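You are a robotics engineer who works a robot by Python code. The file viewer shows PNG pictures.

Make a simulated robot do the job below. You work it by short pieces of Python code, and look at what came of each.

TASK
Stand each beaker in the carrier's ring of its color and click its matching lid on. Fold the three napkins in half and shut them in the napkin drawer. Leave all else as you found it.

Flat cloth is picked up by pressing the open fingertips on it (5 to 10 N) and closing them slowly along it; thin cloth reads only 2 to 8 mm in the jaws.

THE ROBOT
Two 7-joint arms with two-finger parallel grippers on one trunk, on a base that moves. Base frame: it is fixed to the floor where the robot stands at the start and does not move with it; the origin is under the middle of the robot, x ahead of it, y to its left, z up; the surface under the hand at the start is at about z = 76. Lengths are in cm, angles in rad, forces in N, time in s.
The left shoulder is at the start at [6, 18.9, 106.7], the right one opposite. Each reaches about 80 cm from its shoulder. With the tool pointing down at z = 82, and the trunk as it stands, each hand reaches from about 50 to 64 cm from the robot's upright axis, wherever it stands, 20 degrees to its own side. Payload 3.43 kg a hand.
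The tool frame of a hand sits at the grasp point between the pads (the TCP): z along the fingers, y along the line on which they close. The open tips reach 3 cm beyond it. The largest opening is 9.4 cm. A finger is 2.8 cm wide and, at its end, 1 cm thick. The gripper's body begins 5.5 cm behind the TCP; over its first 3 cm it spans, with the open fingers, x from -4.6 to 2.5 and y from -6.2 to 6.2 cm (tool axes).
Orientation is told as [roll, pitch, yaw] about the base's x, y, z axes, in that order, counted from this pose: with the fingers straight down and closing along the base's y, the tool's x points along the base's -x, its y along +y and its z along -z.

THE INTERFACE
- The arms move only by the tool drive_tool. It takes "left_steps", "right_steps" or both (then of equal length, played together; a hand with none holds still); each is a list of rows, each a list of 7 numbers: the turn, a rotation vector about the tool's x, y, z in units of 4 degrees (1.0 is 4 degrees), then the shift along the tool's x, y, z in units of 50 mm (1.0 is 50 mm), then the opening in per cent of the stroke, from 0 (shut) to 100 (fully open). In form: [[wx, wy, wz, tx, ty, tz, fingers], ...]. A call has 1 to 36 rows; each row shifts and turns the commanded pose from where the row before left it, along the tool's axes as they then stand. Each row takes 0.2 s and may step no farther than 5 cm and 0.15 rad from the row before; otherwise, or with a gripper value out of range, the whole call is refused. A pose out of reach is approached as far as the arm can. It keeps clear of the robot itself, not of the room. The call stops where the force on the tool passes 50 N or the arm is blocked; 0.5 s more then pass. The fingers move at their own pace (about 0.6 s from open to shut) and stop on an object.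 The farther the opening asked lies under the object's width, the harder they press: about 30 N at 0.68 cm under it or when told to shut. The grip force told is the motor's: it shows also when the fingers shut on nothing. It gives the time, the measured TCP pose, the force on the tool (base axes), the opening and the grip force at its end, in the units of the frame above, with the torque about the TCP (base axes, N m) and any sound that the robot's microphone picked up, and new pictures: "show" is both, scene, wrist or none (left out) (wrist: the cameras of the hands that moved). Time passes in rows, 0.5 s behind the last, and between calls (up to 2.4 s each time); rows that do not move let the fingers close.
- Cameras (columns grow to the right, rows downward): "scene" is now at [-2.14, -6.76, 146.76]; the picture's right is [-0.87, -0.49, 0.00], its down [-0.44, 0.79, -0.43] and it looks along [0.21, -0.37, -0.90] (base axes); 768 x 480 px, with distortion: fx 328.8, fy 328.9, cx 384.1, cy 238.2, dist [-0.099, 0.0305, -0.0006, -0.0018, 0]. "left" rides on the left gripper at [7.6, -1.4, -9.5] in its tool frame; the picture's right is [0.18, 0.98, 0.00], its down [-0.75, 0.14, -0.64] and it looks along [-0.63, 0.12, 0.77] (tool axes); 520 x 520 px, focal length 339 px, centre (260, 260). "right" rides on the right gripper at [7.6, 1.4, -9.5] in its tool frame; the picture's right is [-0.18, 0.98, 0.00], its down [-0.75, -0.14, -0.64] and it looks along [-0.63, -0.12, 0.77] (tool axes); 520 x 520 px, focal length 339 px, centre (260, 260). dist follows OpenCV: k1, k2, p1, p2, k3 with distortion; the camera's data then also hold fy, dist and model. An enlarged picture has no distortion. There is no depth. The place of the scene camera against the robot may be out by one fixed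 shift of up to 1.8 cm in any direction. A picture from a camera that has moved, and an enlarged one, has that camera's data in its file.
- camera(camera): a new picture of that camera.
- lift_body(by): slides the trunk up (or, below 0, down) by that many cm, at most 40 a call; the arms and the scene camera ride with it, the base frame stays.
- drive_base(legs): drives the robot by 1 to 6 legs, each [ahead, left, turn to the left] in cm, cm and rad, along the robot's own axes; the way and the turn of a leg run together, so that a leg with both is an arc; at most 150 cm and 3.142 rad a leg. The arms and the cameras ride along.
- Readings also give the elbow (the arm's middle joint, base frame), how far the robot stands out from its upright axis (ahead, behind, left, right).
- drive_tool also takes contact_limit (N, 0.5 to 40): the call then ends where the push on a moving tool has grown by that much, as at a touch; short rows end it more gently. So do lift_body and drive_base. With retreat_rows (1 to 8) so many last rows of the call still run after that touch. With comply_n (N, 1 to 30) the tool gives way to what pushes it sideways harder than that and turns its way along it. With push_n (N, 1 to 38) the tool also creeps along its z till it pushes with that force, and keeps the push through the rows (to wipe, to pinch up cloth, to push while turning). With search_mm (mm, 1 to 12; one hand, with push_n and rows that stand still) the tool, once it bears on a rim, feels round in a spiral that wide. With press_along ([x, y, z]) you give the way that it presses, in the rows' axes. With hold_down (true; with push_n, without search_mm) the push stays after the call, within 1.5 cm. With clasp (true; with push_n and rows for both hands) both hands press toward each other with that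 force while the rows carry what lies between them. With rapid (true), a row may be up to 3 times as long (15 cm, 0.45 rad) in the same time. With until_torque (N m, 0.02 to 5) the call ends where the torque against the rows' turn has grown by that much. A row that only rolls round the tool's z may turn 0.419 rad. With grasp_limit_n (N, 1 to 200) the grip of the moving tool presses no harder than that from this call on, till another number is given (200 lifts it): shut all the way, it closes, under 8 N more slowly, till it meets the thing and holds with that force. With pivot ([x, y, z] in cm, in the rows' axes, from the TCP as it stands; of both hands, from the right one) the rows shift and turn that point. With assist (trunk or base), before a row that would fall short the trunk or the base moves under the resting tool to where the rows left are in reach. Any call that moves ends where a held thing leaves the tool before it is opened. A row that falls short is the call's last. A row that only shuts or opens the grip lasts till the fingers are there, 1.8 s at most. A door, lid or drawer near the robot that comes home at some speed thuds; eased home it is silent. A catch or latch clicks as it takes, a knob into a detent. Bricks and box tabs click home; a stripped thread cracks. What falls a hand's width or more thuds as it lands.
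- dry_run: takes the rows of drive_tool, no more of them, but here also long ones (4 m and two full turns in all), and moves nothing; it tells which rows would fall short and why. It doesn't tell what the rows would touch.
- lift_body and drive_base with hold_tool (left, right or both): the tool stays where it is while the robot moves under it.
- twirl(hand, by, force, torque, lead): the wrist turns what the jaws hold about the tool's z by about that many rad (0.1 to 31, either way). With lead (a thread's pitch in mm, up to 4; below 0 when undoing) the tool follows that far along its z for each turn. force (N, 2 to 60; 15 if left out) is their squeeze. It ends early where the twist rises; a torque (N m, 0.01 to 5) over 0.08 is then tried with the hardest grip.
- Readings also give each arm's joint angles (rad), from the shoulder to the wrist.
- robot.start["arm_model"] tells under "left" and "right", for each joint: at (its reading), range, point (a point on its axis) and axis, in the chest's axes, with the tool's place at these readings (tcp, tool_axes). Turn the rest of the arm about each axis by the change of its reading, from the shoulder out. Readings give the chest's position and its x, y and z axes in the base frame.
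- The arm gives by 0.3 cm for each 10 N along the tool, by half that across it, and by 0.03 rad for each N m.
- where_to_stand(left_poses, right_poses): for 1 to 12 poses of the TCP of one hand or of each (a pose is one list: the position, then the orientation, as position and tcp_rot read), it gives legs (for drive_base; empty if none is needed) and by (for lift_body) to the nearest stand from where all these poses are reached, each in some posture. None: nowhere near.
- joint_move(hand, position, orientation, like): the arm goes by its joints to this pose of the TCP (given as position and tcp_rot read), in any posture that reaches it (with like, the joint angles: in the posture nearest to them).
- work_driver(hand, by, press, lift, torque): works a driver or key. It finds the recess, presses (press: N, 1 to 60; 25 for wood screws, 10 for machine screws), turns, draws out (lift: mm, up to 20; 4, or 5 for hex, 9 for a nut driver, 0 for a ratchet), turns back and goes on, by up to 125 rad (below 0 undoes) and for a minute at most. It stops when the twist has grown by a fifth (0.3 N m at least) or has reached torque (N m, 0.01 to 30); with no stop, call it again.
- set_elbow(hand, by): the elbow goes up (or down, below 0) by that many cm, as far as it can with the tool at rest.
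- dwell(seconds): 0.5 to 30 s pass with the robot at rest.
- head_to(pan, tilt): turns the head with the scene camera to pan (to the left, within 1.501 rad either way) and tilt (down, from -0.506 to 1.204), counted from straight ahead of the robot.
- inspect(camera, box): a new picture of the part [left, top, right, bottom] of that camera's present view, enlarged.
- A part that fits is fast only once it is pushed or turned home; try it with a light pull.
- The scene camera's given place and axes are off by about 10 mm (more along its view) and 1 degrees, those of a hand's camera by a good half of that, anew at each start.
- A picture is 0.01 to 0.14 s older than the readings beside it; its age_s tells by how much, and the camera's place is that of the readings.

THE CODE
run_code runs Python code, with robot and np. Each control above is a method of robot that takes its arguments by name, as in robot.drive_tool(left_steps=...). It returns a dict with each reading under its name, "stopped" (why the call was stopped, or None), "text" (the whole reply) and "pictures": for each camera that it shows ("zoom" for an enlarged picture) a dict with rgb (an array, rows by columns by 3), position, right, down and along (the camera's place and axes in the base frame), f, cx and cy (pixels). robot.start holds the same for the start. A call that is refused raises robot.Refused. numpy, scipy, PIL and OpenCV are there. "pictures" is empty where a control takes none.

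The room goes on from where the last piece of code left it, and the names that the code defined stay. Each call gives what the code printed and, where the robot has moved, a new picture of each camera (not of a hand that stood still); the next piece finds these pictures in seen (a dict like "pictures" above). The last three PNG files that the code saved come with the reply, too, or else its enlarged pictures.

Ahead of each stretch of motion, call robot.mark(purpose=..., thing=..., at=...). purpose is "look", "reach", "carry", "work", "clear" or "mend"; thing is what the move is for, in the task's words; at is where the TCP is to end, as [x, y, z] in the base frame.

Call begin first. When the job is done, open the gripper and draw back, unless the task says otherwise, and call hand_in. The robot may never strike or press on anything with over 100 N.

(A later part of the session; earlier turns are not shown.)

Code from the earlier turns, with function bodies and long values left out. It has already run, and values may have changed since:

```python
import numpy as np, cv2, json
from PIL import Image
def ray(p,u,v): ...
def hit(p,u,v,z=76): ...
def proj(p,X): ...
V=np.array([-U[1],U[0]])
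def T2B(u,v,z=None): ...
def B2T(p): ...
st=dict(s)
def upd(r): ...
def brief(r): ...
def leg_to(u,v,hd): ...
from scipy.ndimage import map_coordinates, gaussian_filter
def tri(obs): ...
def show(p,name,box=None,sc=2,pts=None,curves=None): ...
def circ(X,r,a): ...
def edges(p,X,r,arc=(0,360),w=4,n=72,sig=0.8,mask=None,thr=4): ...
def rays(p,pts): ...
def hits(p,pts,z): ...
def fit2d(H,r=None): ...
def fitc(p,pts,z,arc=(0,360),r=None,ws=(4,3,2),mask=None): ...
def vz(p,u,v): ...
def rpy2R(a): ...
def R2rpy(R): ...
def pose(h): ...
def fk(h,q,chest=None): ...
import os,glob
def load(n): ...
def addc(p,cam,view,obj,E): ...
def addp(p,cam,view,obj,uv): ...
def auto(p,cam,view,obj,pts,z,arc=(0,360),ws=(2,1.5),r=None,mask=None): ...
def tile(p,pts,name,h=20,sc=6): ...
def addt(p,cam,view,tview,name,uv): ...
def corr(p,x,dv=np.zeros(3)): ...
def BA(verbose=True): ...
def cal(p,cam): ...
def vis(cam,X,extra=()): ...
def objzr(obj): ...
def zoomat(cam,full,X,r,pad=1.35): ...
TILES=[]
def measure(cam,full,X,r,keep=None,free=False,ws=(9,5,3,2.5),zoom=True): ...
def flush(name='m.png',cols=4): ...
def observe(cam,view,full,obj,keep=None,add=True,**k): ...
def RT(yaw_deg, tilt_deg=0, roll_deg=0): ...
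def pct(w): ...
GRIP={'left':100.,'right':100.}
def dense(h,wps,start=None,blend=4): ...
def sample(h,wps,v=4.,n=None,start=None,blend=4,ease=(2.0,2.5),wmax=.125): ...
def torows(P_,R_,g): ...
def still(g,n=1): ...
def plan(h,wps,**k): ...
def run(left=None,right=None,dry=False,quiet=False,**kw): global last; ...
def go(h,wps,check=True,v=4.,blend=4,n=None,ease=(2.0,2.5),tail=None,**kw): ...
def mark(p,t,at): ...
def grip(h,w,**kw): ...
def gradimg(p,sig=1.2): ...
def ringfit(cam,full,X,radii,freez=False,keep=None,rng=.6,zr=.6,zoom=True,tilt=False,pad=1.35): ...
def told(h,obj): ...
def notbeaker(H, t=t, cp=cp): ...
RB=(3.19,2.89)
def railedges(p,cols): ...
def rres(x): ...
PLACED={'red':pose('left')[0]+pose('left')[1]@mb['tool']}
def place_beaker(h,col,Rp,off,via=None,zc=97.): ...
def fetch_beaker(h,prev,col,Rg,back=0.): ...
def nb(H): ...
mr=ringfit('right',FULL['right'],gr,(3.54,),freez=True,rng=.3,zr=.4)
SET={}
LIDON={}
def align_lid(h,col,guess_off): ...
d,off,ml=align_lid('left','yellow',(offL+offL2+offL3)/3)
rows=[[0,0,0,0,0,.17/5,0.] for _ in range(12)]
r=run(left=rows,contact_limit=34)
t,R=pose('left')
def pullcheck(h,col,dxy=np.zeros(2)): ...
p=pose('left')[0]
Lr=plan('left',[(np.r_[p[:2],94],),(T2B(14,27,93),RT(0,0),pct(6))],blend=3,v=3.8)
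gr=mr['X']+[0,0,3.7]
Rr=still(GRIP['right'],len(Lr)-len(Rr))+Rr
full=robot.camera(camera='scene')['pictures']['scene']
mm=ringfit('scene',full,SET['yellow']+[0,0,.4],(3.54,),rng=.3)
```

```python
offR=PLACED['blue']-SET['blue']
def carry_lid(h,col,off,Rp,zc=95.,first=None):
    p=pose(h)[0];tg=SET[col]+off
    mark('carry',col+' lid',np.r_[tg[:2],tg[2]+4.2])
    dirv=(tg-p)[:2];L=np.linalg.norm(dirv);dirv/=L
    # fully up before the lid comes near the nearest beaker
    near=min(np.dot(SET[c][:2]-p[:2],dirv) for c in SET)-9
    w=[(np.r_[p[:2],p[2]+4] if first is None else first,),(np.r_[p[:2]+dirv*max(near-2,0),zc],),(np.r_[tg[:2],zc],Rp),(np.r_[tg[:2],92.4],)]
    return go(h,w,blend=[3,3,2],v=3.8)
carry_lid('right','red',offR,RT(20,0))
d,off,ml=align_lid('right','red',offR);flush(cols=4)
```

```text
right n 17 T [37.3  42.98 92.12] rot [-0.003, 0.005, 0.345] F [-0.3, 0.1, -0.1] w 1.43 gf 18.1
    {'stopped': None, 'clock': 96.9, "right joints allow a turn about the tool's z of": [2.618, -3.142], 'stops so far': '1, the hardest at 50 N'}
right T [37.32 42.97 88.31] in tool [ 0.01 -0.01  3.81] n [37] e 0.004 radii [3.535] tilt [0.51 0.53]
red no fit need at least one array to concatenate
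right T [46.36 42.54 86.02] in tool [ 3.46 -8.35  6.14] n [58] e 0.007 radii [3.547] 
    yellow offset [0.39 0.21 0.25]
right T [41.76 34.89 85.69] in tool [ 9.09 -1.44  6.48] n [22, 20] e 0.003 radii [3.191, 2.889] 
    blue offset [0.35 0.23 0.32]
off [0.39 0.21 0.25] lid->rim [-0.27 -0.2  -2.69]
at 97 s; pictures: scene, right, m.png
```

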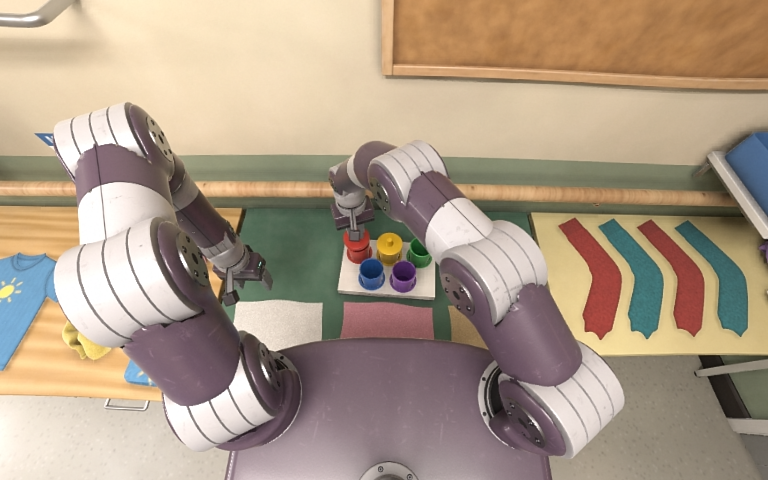

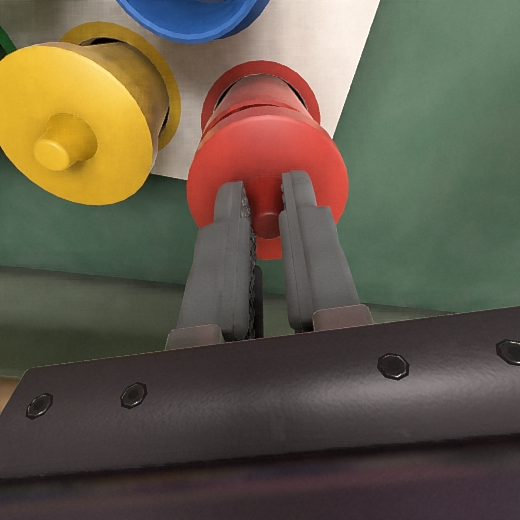

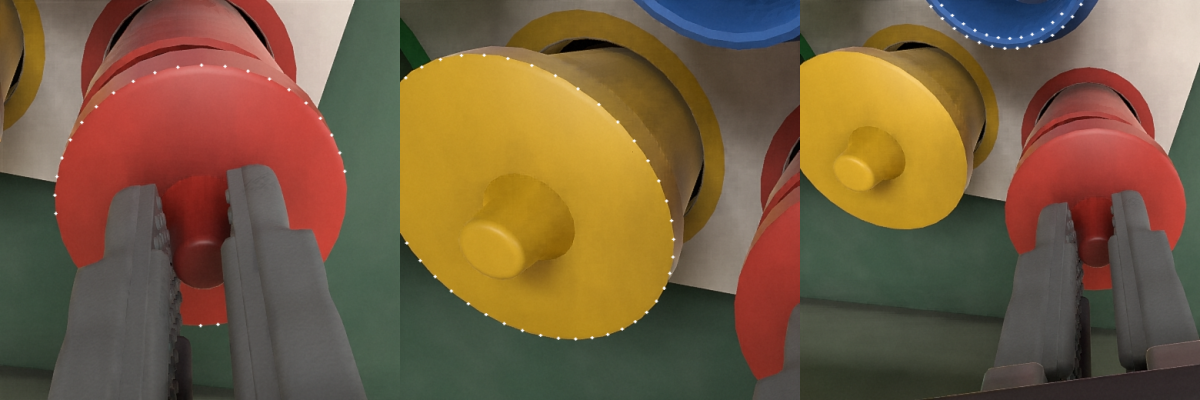

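```python
def seat_lid(h,col,d,off,ml,Rp):
    t,R=pose(h);xy=(t+d)[:2];zrim=t[2]+d[2]
    go(h,[(np.r_[xy,zrim+1.9],Rp),(np.r_[xy,zrim+1.5],Rp)],v=1.,check=False,quiet=True,blend=.3)
    mark('work',col+' lid',np.r_[xy,zrim+.4])
    r=go(h,[(np.r_[xy,zrim-.2],Rp)],v=.28,ease=(.5,.5),contact_limit=5,check=False,quiet=True)
    full=robot.camera(camera=h)['pictures'][h];t,R=pose(h)
    mm=ringfit(h,full,t+R@ml['tool'],(3.54,),freez=True,rng=.24,zr=.4,tilt=True);e=mm['X']-SET[col]-off;print('touch: lid - rim',e,'F',st[h+'_ft_force'])
    assert e[2]<.75 and np.abs(mm['tilt']).max()<2.5,'not in'
    r=run(**{h:[[0,0,0,0,0,.17/5,0.] for _ in range(13)]},contact_limit=34)
    full=robot.camera(camera=h)['pictures'][h];t,R=pose(h)
    mm=ringfit(h,full,t+R@mm['tool'],(3.54,),freez=True,rng=.24,zr=.4,tilt=True);e=mm['X']-SET[col]-off;print('pressed: lid - rim',e,'heard',r.get('heard'))
    assert 'snap' in str(r.get('heard')),'no snap'
    t0=pullcheck(h,col,dxy=-e[:2]*.6)
    return t0-np.r_[e[:2],0]
back=seat_lid('right','red',d,off,ml,RT(20,0));flush()
```

```text
{'stopped': "stopped in row 6 (right hand): the force on the tool changed by as much as was asked; the commanded pose now lies on the row's line, as far along as the tool got", 'clock': 99.6, "right joints allow a turn about the tool's z of": [2.618, -3.142], 'stops so far': '1, the hardest at 50 N', 'stopped in row 6 (right hand)': "the force on the tool changed by as much as was asked; the commanded pose now lies on the row's line, as far along as the tool got"}
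right T [37.6  42.84 86.26] in tool [-0.04  0.01  3.84] n [37] e 0.004 radii [3.538] tilt [0.19 0.36]
touch: lid - rim [0.04 0.01 0.64] F [-0.4, -0.2, 0.9]
right n 13 T [37.49 43.12 89.72] rot [-0.004, -0.005, 0.349] F [0.0, -0.5, 1.6] w 1.45 gf 18.5
    {'stopped': "stopped in row 13 (right hand): the force on the tool changed by as much as was asked; the commanded pose now lies on the row's line, as far along as the tool got", 'clock': 102.6, "right joints allow a turn about the tool's z of": [2.618, -3.142], 'heard': 'snap', 'stops so far': '1, the hardest at 50 N', 'stopped in row 13 (right hand)': "the force on the tool changed by as much as was asked; the commanded pose now lies on the row's line, as far along as the tool got"}
right T [37.45 43.1  86.12] in tool [0.02 0.05 3.6 ] n [37] e 0.004 radii [3.539] tilt [-0.02 -0.12]
pressed: lid - rim [0.34 0.02 0.5 ] heard snap
right n 3 T [37.63 42.92 90.72] rot [-0.006, -0.004, 0.35] F [-0.3, 0.1, -0.6] w 1.45 gf 18.8
    {'stopped': None, 'clock': 103.6, "right joints allow a turn about the tool's z of": [2.618, -3.142], 'stops so far': '1, the hardest at 50 N'}
at 104 s; pictures: scene, right, pull.png, m.png
```

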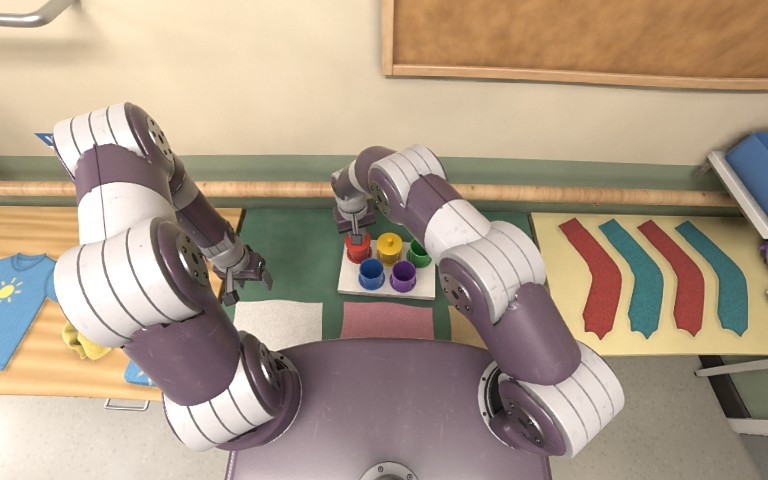

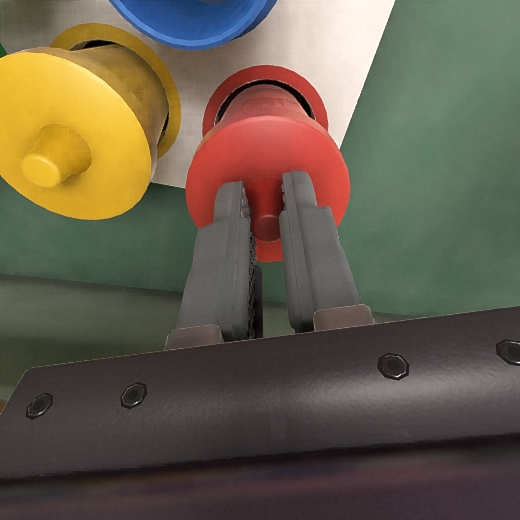

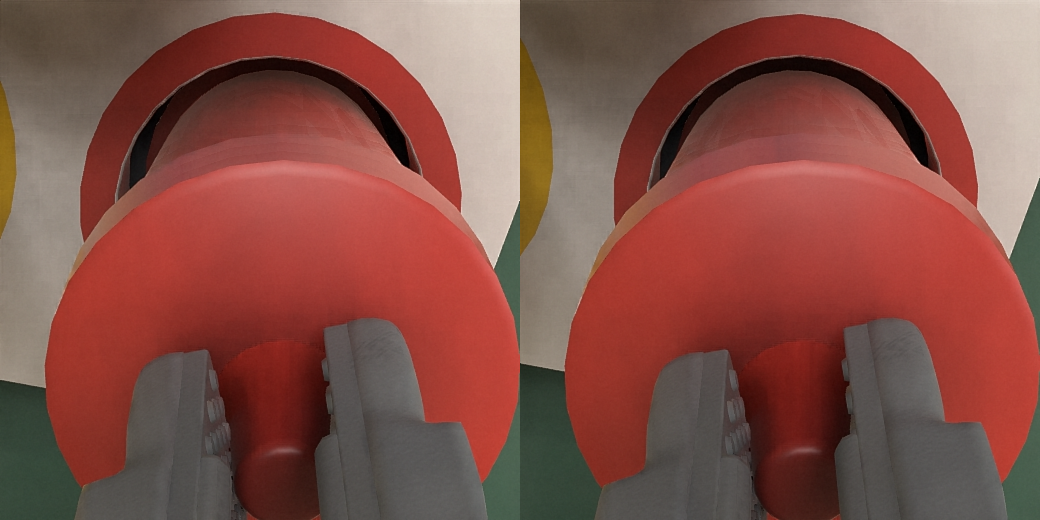

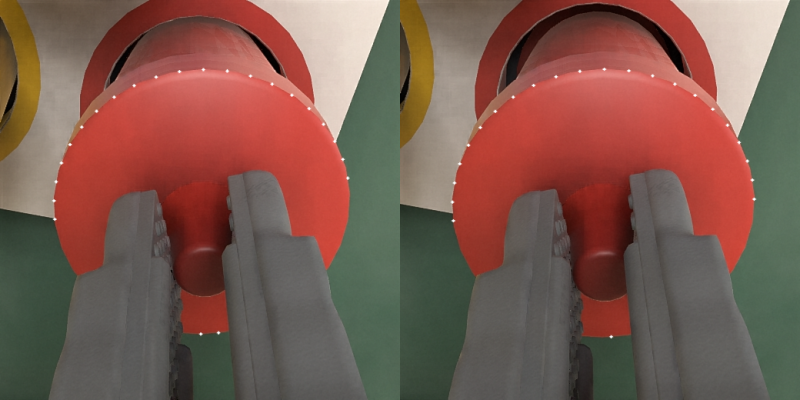

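```python
def setback(h,col,back,Rp):
    mark('work',col+' lid',back)
    go(h,[(back-[0,0,.3],Rp)],v=.3,ease=(.5,.5),contact_limit=3,check=False,quiet=True)
    print('set back z',pose(h)[0][2]-back[2])
    mark('clear',col+' lid',pose(h)[0]+[0,0,5]);grip(h,3.3,quiet=True)
def rescan(newcol):
    full=robot.camera(camera='scene')['pictures']['scene'];LIDON[newcol]=.4
    for c in SET:
        try:
            mm=ringfit('scene',full,SET[c]+[0,0,LIDON.get(c,0)],(3.54,) if c in LIDON else RB,rng=.36)
            if mm['n'][0]>45: print('  ',c,mm['X']-SET[c]);SET[c][:2]=mm['X'][:2]
        except Exception as e: print(c,e)
def fetch_lid(h,col,X,front=0.):
    p=pose(h)[0];mark('reach',col+' lid',X+[0,0,3.7])
    hov=np.r_[X[:2]-front*V,X[2]+7.3];dirv=(hov-p)[:2];dirv/=np.linalg.norm(dirv)
    far=max(np.dot(SET[c][:2]-p[:2],dirv) for c in SET)+7
    far=min(far,np.linalg.norm((hov-p)[:2]))
    go(h,[(np.r_[p[:2],93.5],),(np.r_[p[:2]+dirv*far,93.],RT(0,0),pct(3.6)),(hov,)],blend=[2,4],v=3.8)
    full=robot.camera(camera=h)['pictures'][h]
    mm=ringfit(h,full,X,(3.54,),freez=True,rng=.36,zr=.4)
    assert mm['n'][0]>25 and np.linalg.norm(mm['X']-X)<.6
    go(h,[(mm['X']+[0,0,3.65],RT(0,0),pct(3.3))],v=1.5,check=False)
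    grip(h,0,grasp_limit_n=22)
    assert 1.2<st[h+'_grip_width']<1.8
setback('right','red',back,RT(20,0))
fetch_lid('right','green',T2B(69.27,48.05,77.52),front=2.2)
rescan('red');flush(cols=3)
```

```text
{'stopped': "stopped in row 5 (right hand): the force on the tool changed by as much as was asked; the commanded pose now lies on the row's line, as far along as the tool got", 'clock': 105.3, "right joints allow a turn about the tool's z of": [2.618, -3.142], 'stops so far': '1, the hardest at 50 N', 'stopped in row 5 (right hand)': "the force on the tool changed by as much as was asked; the commanded pose now lies on the row's line, as far along as the tool got"}
set back z 0.0
right n 12 T [69.27 45.82 84.82] rot [-0.004, 0.002, 0.001] F [-0.4, -0.1, -0.1] w 3.66 gf 0.0
    {'stopped': None, 'clock': 109.6, "right joints allow a turn about the tool's z of": [2.967, -2.793], 'stops so far': '1, the hardest at 50 N'}
right T [69.13 48.11 77.59] in tool [-2.31  0.17  7.23] n [36] e 0.004 radii [3.539] 
right n 5 T [69.06 48.11 81.19] rot [-0.004, 0.005, -0.007] F [-0.4, 0.0, 0.2] w 3.35 gf 0.0
    {'stopped': None, 'clock': 111.1, "right joints allow a turn about the tool's z of": [2.967, -2.793], 'stops so far': '1, the hardest at 50 N'}
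right n 1 T [69.08 48.09 81.22] rot [0.002, 0.003, -0.007] F [-0.5, -0.1, 0.2] w 1.43 gf 20.3
    {'stopped': None, 'clock': 112.0, "right joints allow a turn about the tool's z of": [2.967, -2.793], 'stops so far': '1, the hardest at 50 N'}
scene T [38.02 42.59 85.77]  n [65] e 0.008 radii [3.548] 
   red [ 0.02 -0.05  0.4 ]
scene T [46.71 42.29 85.77]  n [72] e 0.007 radii [3.547] 
   yellow [0.02 0.   0.4 ]
scene T [55.53 41.85 85.37]  n [70, 72] e 0.010 radii [3.18, 2.89] 
   green [0.01 0.   0.  ]
scene T [42.11 34.68 85.37]  n [66, 72] e 0.007 radii [3.185, 2.884] 
   blue [0.01 0.   0.  ]
scene T [50.77 34.25 85.37]  n [60, 72] e 0.008 radii [3.184, 2.887] 
   purple [0.01 0.   0.  ]
at 112 s; pictures: scene, right, m.png
```

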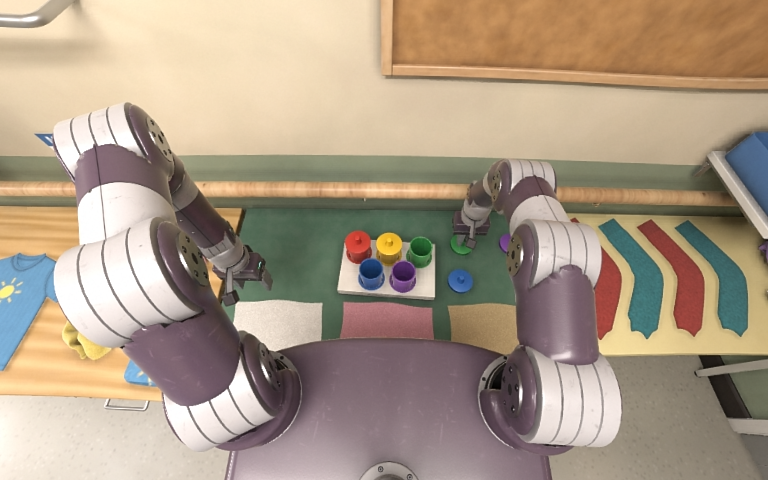

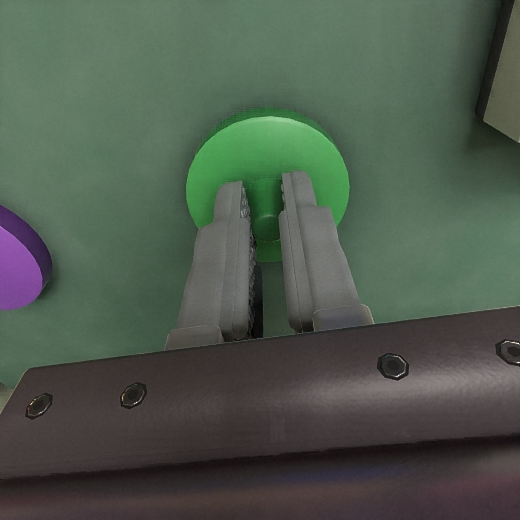

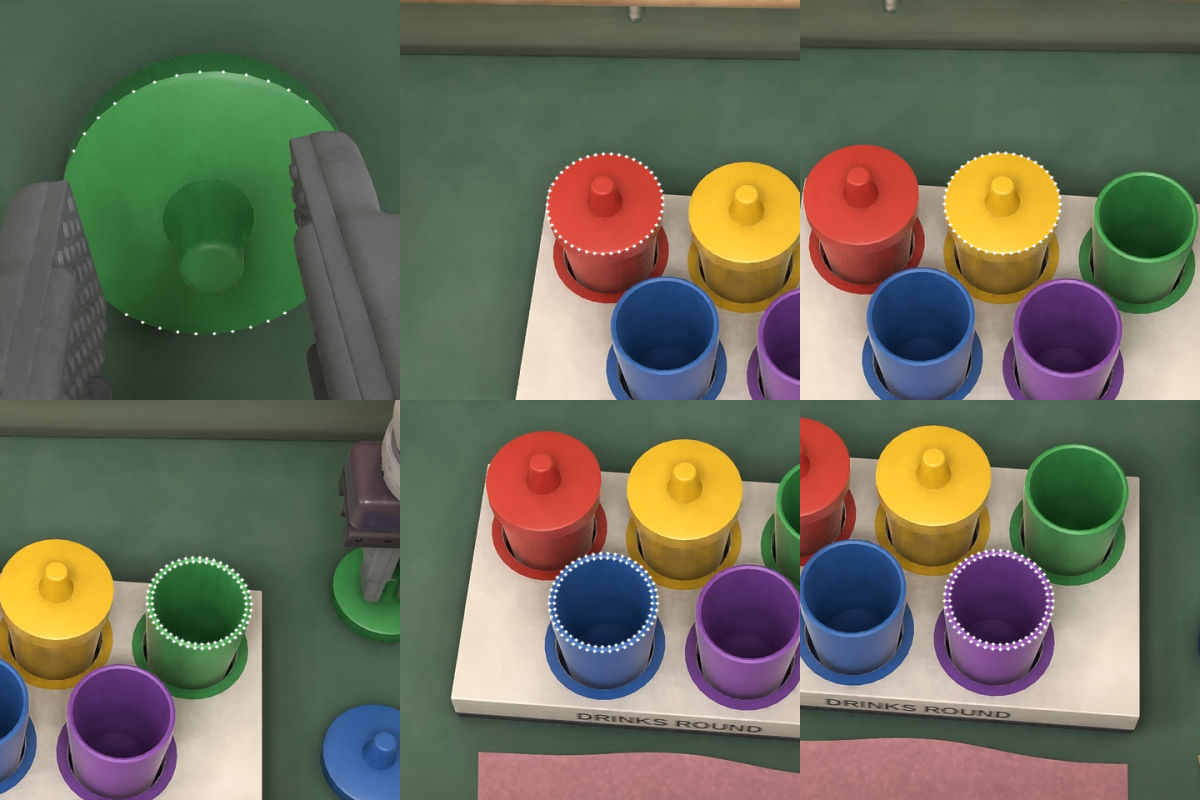

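```python
offR=np.array([.37,.22,.28])
def carry2(h,col,off,Rp,via,blend=3):
    tg=SET[col]+off;mark('carry',col+' lid',np.r_[tg[:2],tg[2]+4.2])
    return go(h,via+[(np.r_[tg[:2],92.5],Rp)],blend=blend,v=3.6)
carry2('right','green',offR,RT(0,0),[(T2B(68.8,45.3,85.2),),(T2B(66,44.3,93.3),)])
d,off,ml=align_lid('right','green',offR)
assert np.linalg.norm(d[:2])<.6
back=seat_lid('right','green',d,off,ml,RT(0,0));flush(cols=5)
```

```text
right n 9 T [55.18 42.01 92.56] rot [-0.002, 0.0, 0.002] F [-0.3, 0.0, -0.3] w 1.43 gf 20.0
    {'stopped': None, 'clock': 114.4, "right joints allow a turn about the tool's z of": [2.618, -3.142], 'stops so far': '1, the hardest at 50 N'}
right T [55.18 42.07 88.9 ] in tool [-0.06  0.01  3.66] n [37] e 0.004 radii [3.542] tilt [-0.2 -0. ]
right T [46.46 42.57 86.05] in tool [-0.58  8.74  6.49] n [62] e 0.012 radii [3.552] 
    yellow offset [0.36 0.1  0.28]
green no fit need at least one array to concatenate
right T [50.54 34.49 85.75] in tool [7.51 4.68 6.8 ] n [25, 23] e 0.003 radii [3.193, 2.887] 
    purple offset [0.32 0.11 0.38]
off [0.35 0.1  0.31] lid->rim [-0.01 -0.12 -3.22]
    {'stopped': "stopped in row 7 (right hand): the force on the tool changed by as much as was asked; the commanded pose now lies on the row's line, as far along as the tool got", 'clock': 117.4, "right joints allow a turn about the tool's z of": [2.618, -3.142], 'stops so far': '1, the hardest at 50 N', 'stopped in row 7 (right hand)': "the force on the tool changed by as much as was asked; the commanded pose now lies on the row's line, as far along as the tool got"}
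right T [55.27 42.14 86.16] in tool [-0.08  0.01  3.67] n [37] e 0.004 radii [3.538] tilt [ 0.01 -0.22]
touch: lid - rim [0.03 0.   0.48] F [-0.5, -0.2, 0.3]
right n 13 T [55.26 42.24 89.61] rot [0.002, -0.003, 0.001] F [0.8, -0.8, 1.7] w 1.45 gf 17.5
    {'stopped': "stopped in row 11 (right hand): the force on the tool changed by as much as was asked; the commanded pose now lies on the row's line, as far along as the tool got", 'clock': 120.1, "right joints allow a turn about the tool's z of": [2.618, -3.142], 'heard': 'snap', 'stops so far': '1, the hardest at 50 N', 'stopped in row 11 (right hand)': "the force on the tool changed by as much as was asked; the commanded pose now lies on the row's line, as far along as the tool got"}
right T [55.25 42.31 86.05] in tool [-0.06  0.01  3.56] n [36] e 0.004 radii [3.54] tilt [-0.24 -0.24]
pressed: lid - rim [ 0.19 -0.05  0.37] heard snap
right n 3 T [55.33 41.99 90.59] rot [0.002, 0.0, 0.001] F [-0.3, -0.2, -0.9] w 1.45 gf 17.9
    {'stopped': None, 'clock': 120.9, "right joints allow a turn about the tool's z of": [2.618, -3.142], 'stops so far': '1, the hardest at 50 N'}
at 121 s; pictures: scene, right, pull.png, m.png
```

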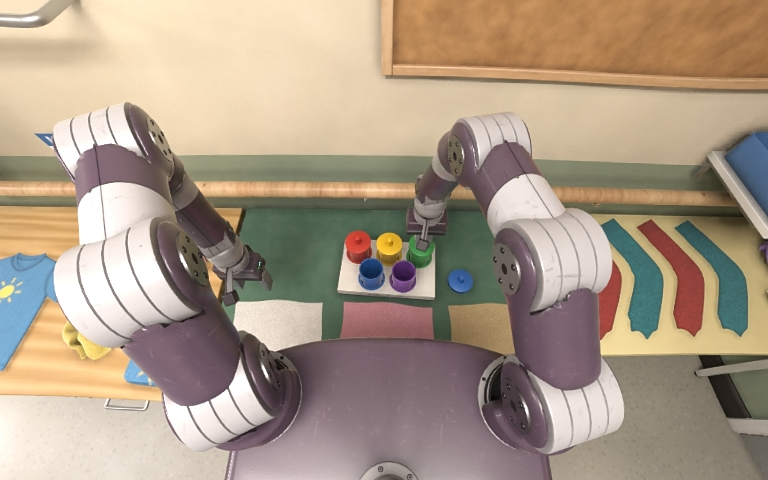

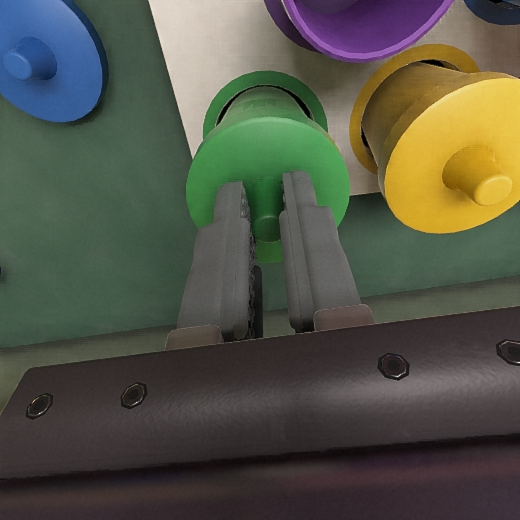

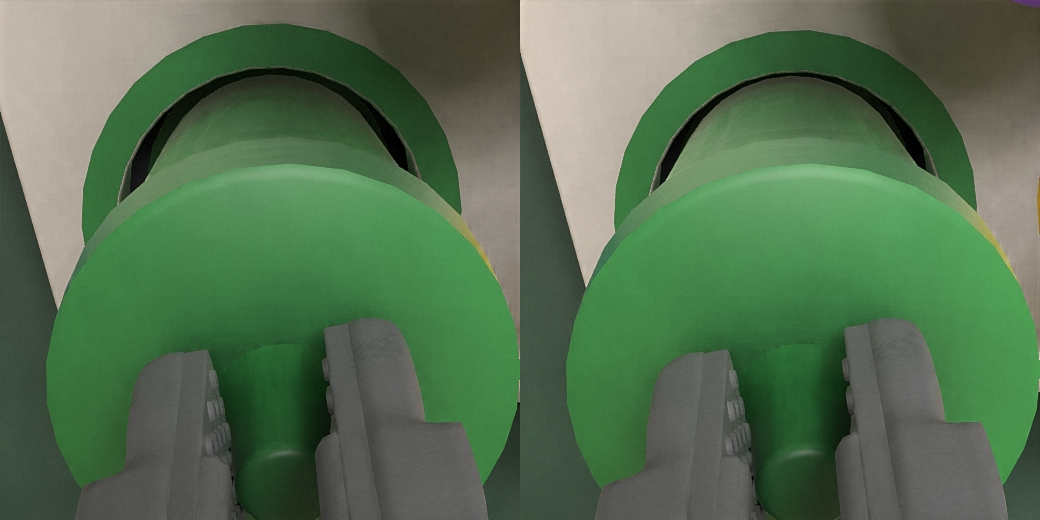

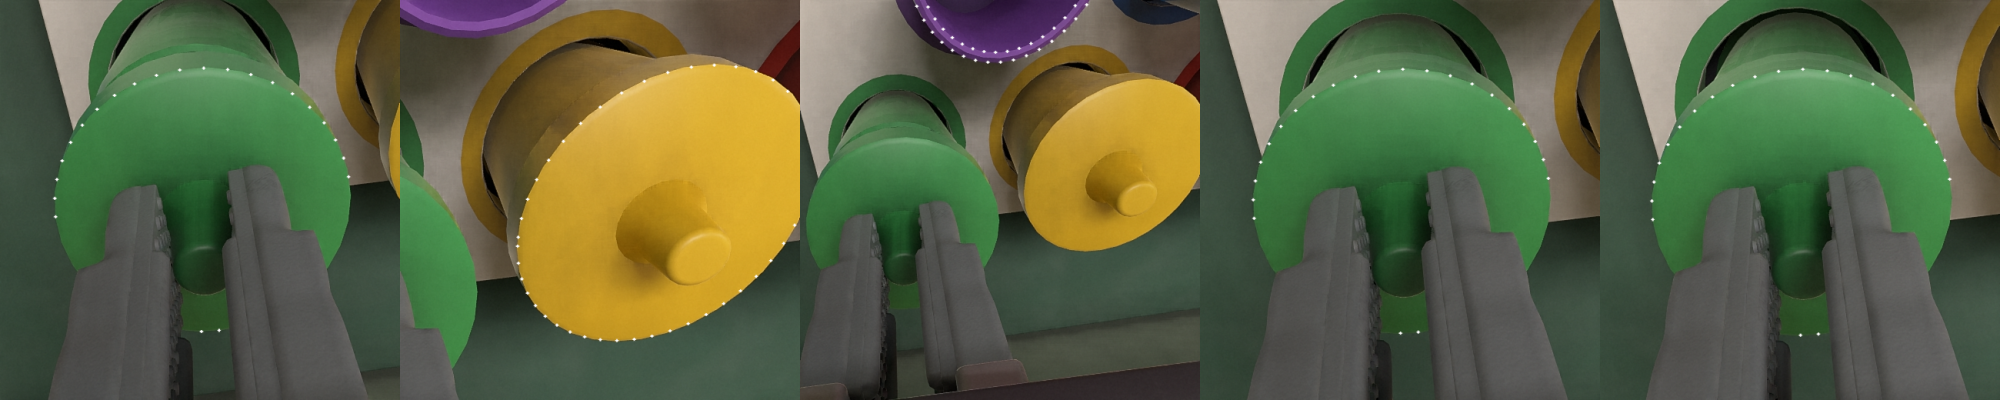

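```python
setback('right','green',back,RT(0,0))
fetch_lid('right','blue',T2B(67.66,35.8,77.55))
rescan('green');TILES.clear()
offR=np.array([.36,.2,.3])
carry2('right','blue',offR,RT(10,0),[(T2B(67.66,35.8,86),),(T2B(62,35.3,93.3),)])
d,off,ml=align_lid('right','blue',offR)
assert np.linalg.norm(d[:2])<.6
back=seat_lid('right','blue',d,off,ml,RT(10,0));flush(cols=3)
```

```text
{'stopped': "stopped in row 5 (right hand): the force on the tool changed by as much as was asked; the commanded pose now lies on the row's line, as far along as the tool got", 'clock': 122.6, "right joints allow a turn about the tool's z of": [2.618, -3.142], 'stops so far': '1, the hardest at 50 N', 'stopped in row 5 (right hand)': "the force on the tool changed by as much as was asked; the commanded pose now lies on the row's line, as far along as the tool got"}
set back z 0.010000000000005116
right n 7 T [67.68 35.66 84.72] rot [-0.002, 0.0, -0.009] F [-0.4, -0.2, -0.1] w 3.55 gf 0.1
    {'stopped': None, 'clock': 125.0, "right joints allow a turn about the tool's z of": [5.76, -2.967], 'stops so far': '1, the hardest at 50 N'}
right T [67.52 35.83 77.43] in tool [-0.17  0.17  7.29] n [50] e 0.004 radii [3.539] 
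right n 5 T [67.57 35.88 81.11] rot [0.005, 0.003, 0.001] F [-0.4, -0.3, -0.2] w 3.25 gf 0.0
    {'stopped': None, 'clock': 126.2, "right joints allow a turn about the tool's z of": [5.76, -2.967], 'stops so far': '1, the hardest at 50 N'}
right n 1 T [67.54 35.86 81.17] rot [0.005, 0.0, 0.001] F [0.0, 0.8, 2.2] w 1.43 gf 20.2
    {'stopped': None, 'clock': 127.2, "right joints allow a turn about the tool's z of": [5.76, -2.967], 'stops so far': '1, the hardest at 50 N'}
scene T [38.   42.59 85.77]  n [65] e 0.009 radii [3.548] 
   red [0.01 0.02 0.4 ]
scene T [46.69 42.29 85.77]  n [72] e 0.008 radii [3.548] 
   yellow [0.01 0.01 0.4 ]
scene T [55.53 41.77 85.77]  n [70] e 0.007 radii [3.547] 
   green [-0.07  0.04  0.4 ]
scene T [42.09 34.68 85.37]  n [65, 72] e 0.007 radii [3.185, 2.885] 
   blue [0.   0.01 0.  ]
scene T [50.76 34.25 85.37]  n [59, 72] e 0.008 radii [3.183, 2.886] 
   purple [0.01 0.01 0.  ]
right n 11 T [41.81 34.88 92.42] rot [0.0, -0.005, 0.178] F [-0.4, -0.1, -0.3] w 1.43 gf 19.7
    {'stopped': None, 'clock': 130.5, "right joints allow a turn about the tool's z of": [2.443, -3.316], 'stops so far': '1, the hardest at 50 N'}
right T [41.77 34.88 88.67] in tool [0.01 0.03 3.75] n [38] e 0.004 radii [3.543] tilt [-0.24  0.25]
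right T [37.61 42.79 86.07] in tool [-8.5   2.73  6.39] n [12] e 0.004 radii [3.54] 
    red offset [0.35 0.27 0.3 ]
right T [46.26 42.46 86.07] in tool [-6.64 -5.73  6.38] n [19] e 0.003 radii [3.538] 
    yellow offset [0.34 0.32 0.3 ]
code18:21: RuntimeWarning: Mean of empty slice.
  return np.sqrt(map_coordinates(gradimg(p,sig),[v,u],order=1,mode='nearest')).mean()
numpy/_core/_methods.py:144: RuntimeWarning: invalid value encountered in scalar divide
  ret = ret.dtype.type(ret / rcount)
right T [42.18 34.82 85.67] in tool [ 0.16 -0.36  6.75] n [4, 0] e 0.004 radii [3.193] 
    blue offset [ 0.08 -0.14  0.3 ]
right T [50.38 34.51 85.55] in tool [ 1.92 -8.37  6.86] n [72, 72] e 0.005 radii [3.192, 2.888] 
    purple offset [0.4  0.23 0.18]
off [0.4  0.23 0.18] lid->rim [ 0.08  0.03 -3.12]
    {'stopped': "stopped in row 6 (right hand): the force on the tool changed by as much as was asked; the commanded pose now lies on the row's line, as far along as the tool got", 'clock': 133.6, "right joints allow a turn about the tool's z of": [2.443, -3.316], 'stops so far': '1, the hardest at 50 N', 'stopped in row 6 (right hand)': "the force on the tool changed by as much as was asked; the commanded pose now lies on the row's line, as far along as the tool got"}
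right T [41.74 34.89 86.16] in tool [0.01 0.01 3.74] n [38] e 0.004 radii [3.54] tilt [-0.1   0.06]
touch: lid - rim [-0.05  0.    0.61] F [-0.1, -0.1, 0.5]
right n 13 T [41.67 35.1  89.63] rot [-0.002, -0.002, 0.169] F [0.6, 0.1, 2.5] w 1.46 gf 18.4
    {'stopped': "stopped in row 11 (right hand): the force on the tool changed by as much as was asked; the commanded pose now lies on the row's line, as far along as the tool got", 'clock': 136.2, "right joints allow a turn about the tool's z of": [2.443, -3.316], 'heard': 'snap', 'stops so far': '1, the hardest at 50 N', 'stopped in row 11 (right hand)': "the force on the tool changed by as much as was asked; the commanded pose now lies on the row's line, as far along as the tool got"}
right T [41.64 35.08 86.04] in tool [0.02 0.04 3.59] n [38] e 0.004 radii [3.541] tilt [-0.27 -0.12]
pressed: lid - rim [0.16 0.01 0.49] heard snap
right n 3 T [41.8  34.87 90.65] rot [-0.004, 0.002, 0.169] F [-0.4, -0.1, -0.5] w 1.45 gf 17.7
    {'stopped': None, 'clock': 137.3, "right joints allow a turn about the tool's z of": [2.443, -3.316], 'stops so far': '1, the hardest at 50 N'}
at 137 s; pictures: scene, right, pull.png, m.png
```

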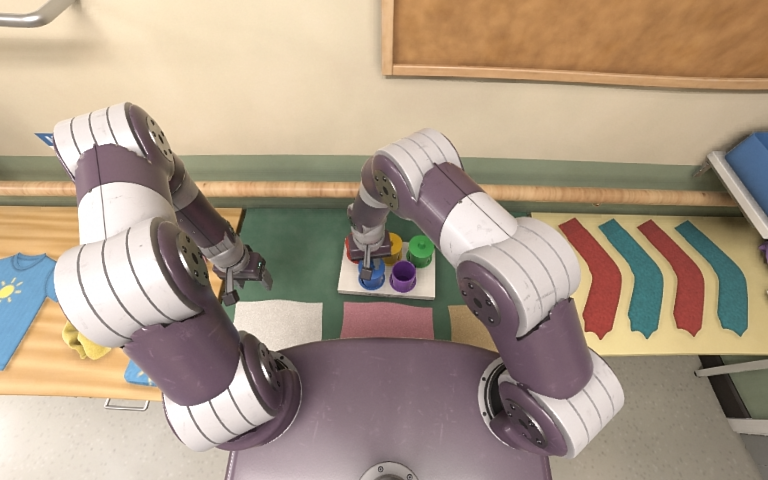

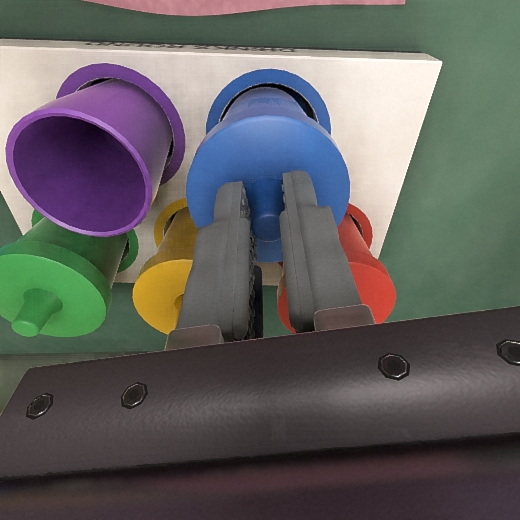

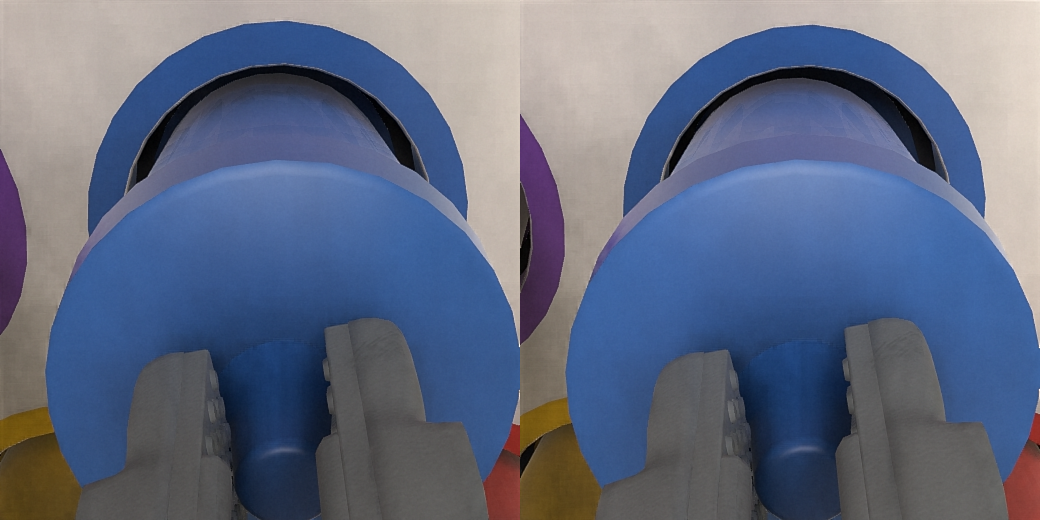

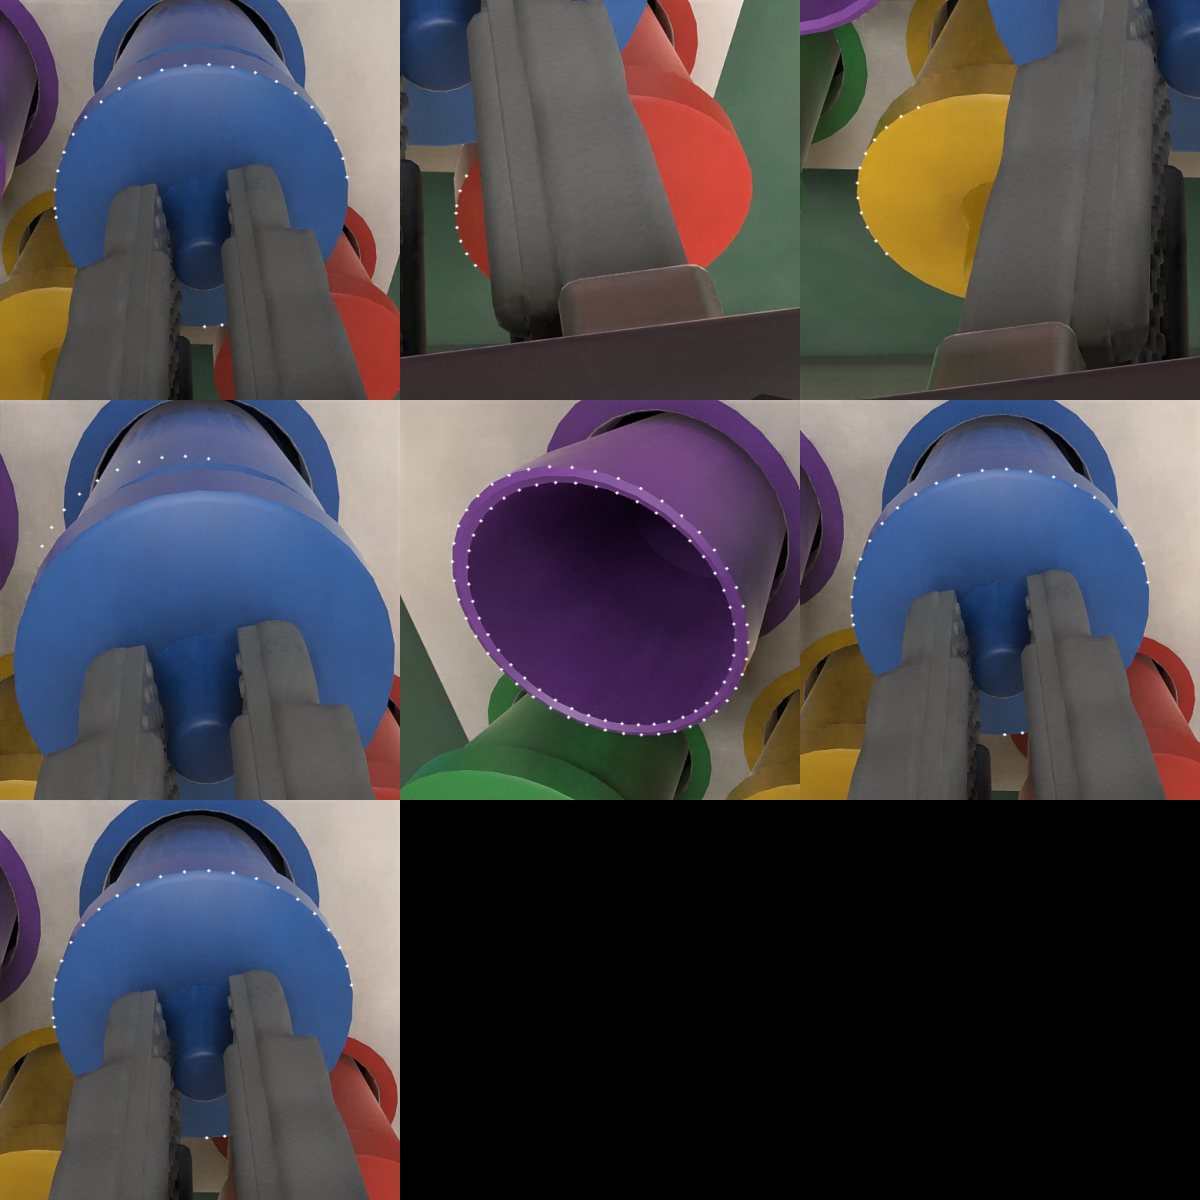

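```python
fs=sorted(glob.glob('pics/*zoom.json'));pairs=[]
for f in fs:
    j=json.load(open(f))
    if abs(j['f']-339.4*520/180)<3 and abs(j['cx']-(260-170)*520/180)<6 and abs(j['cy']-200*520/180)<6: pairs.append(f[5:-5])
print(pairs)
out=[]
for a,b in zip(pairs[::2],pairs[1::2]):
    A=load(a)['rgb'][30:260,90:450];B=load(b)['rgb'][30:260,90:450]
    g=lambda x:np.clip(gaussian_filter(x.astype(float).sum(2)/3,.8)*2,0,255)
    out.append(cv2.resize(np.dstack([g(A),g(B),g(B)]).astype(np.uint8),None,fx=2,fy=2,interpolation=cv2.INTER_CUBIC))
Image.fromarray(np.vstack([np.hstack(out[:2]),np.hstack(out[2:4])])).save('a.png')
```

```text
['161_zoom', '163_zoom', '193_zoom', '195_zoom', '226_zoom', '228_zoom', '259_zoom', '261_zoom']
at 137 s; pictures: a.png
```

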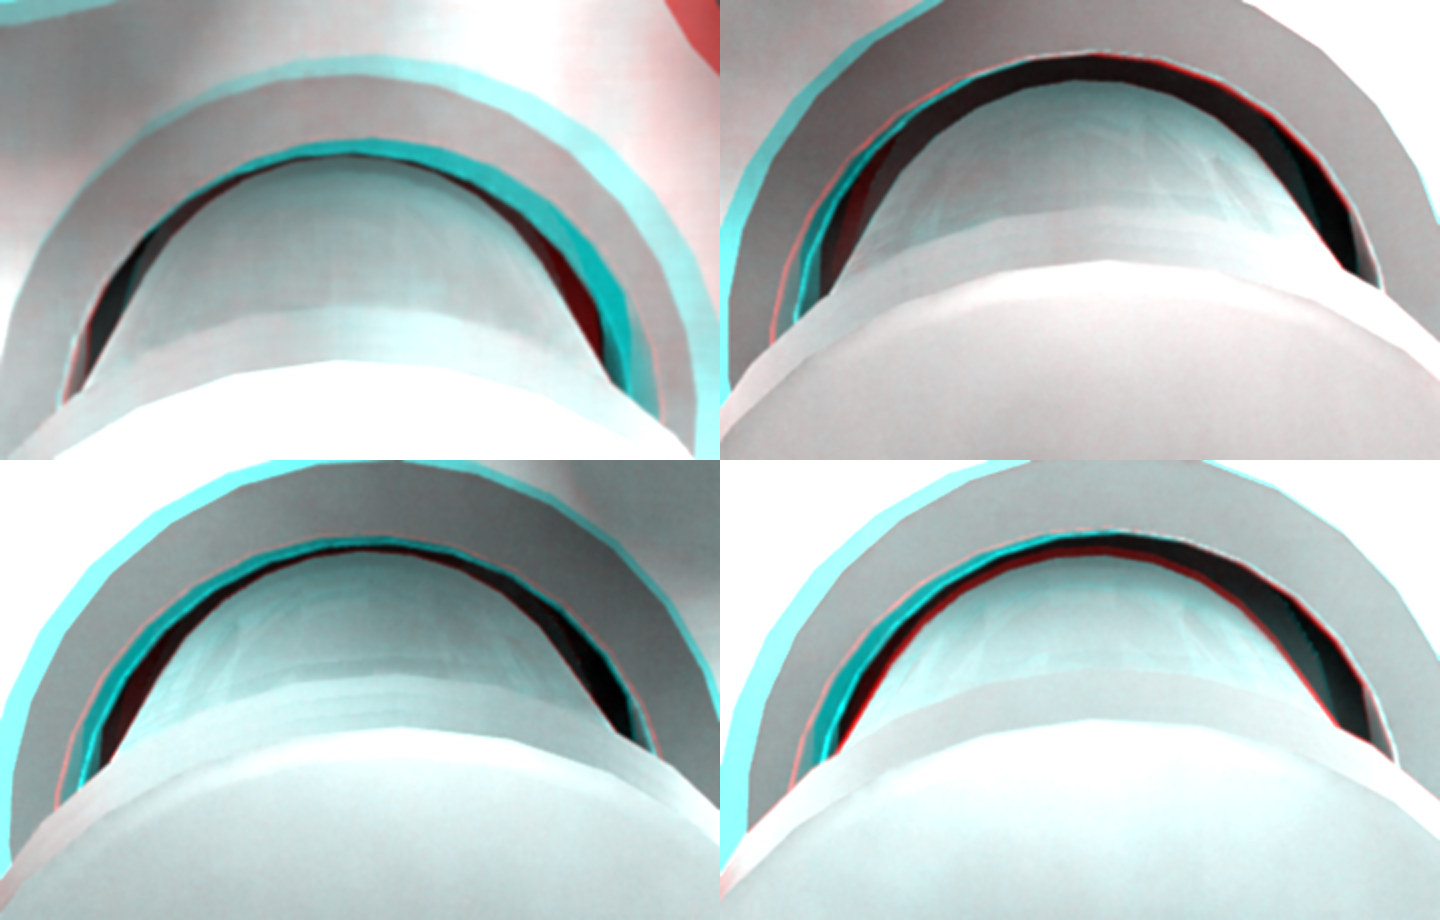

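```python
full=robot.camera(camera='right')['pictures']['right'];t,R=pose('right')
mm=ringfit('right',full,t+R@np.array([0,0,3.6]),(3.54,),freez=True,rng=.24,zr=.4,tilt=True);TILES.clear()
print(robot.dry_run(right_steps=still(0))['text'])
z=robot.inspect(camera='scene',box=[330,235,450,310])['pictures']['zoom']
q=cal(z,'scene');a=np.radians(np.linspace(180,360,30))
show(z,'a.png',box=[120,100,620,400],sc=3)
```

```text
right T [41.77 34.85 87.05] in tool [0.02 0.04 3.6 ] n [37] e 0.003 radii [3.544] tilt [-0.45  0.12]
every row is in reach
at 137 s; pictures: scene, a.png
```

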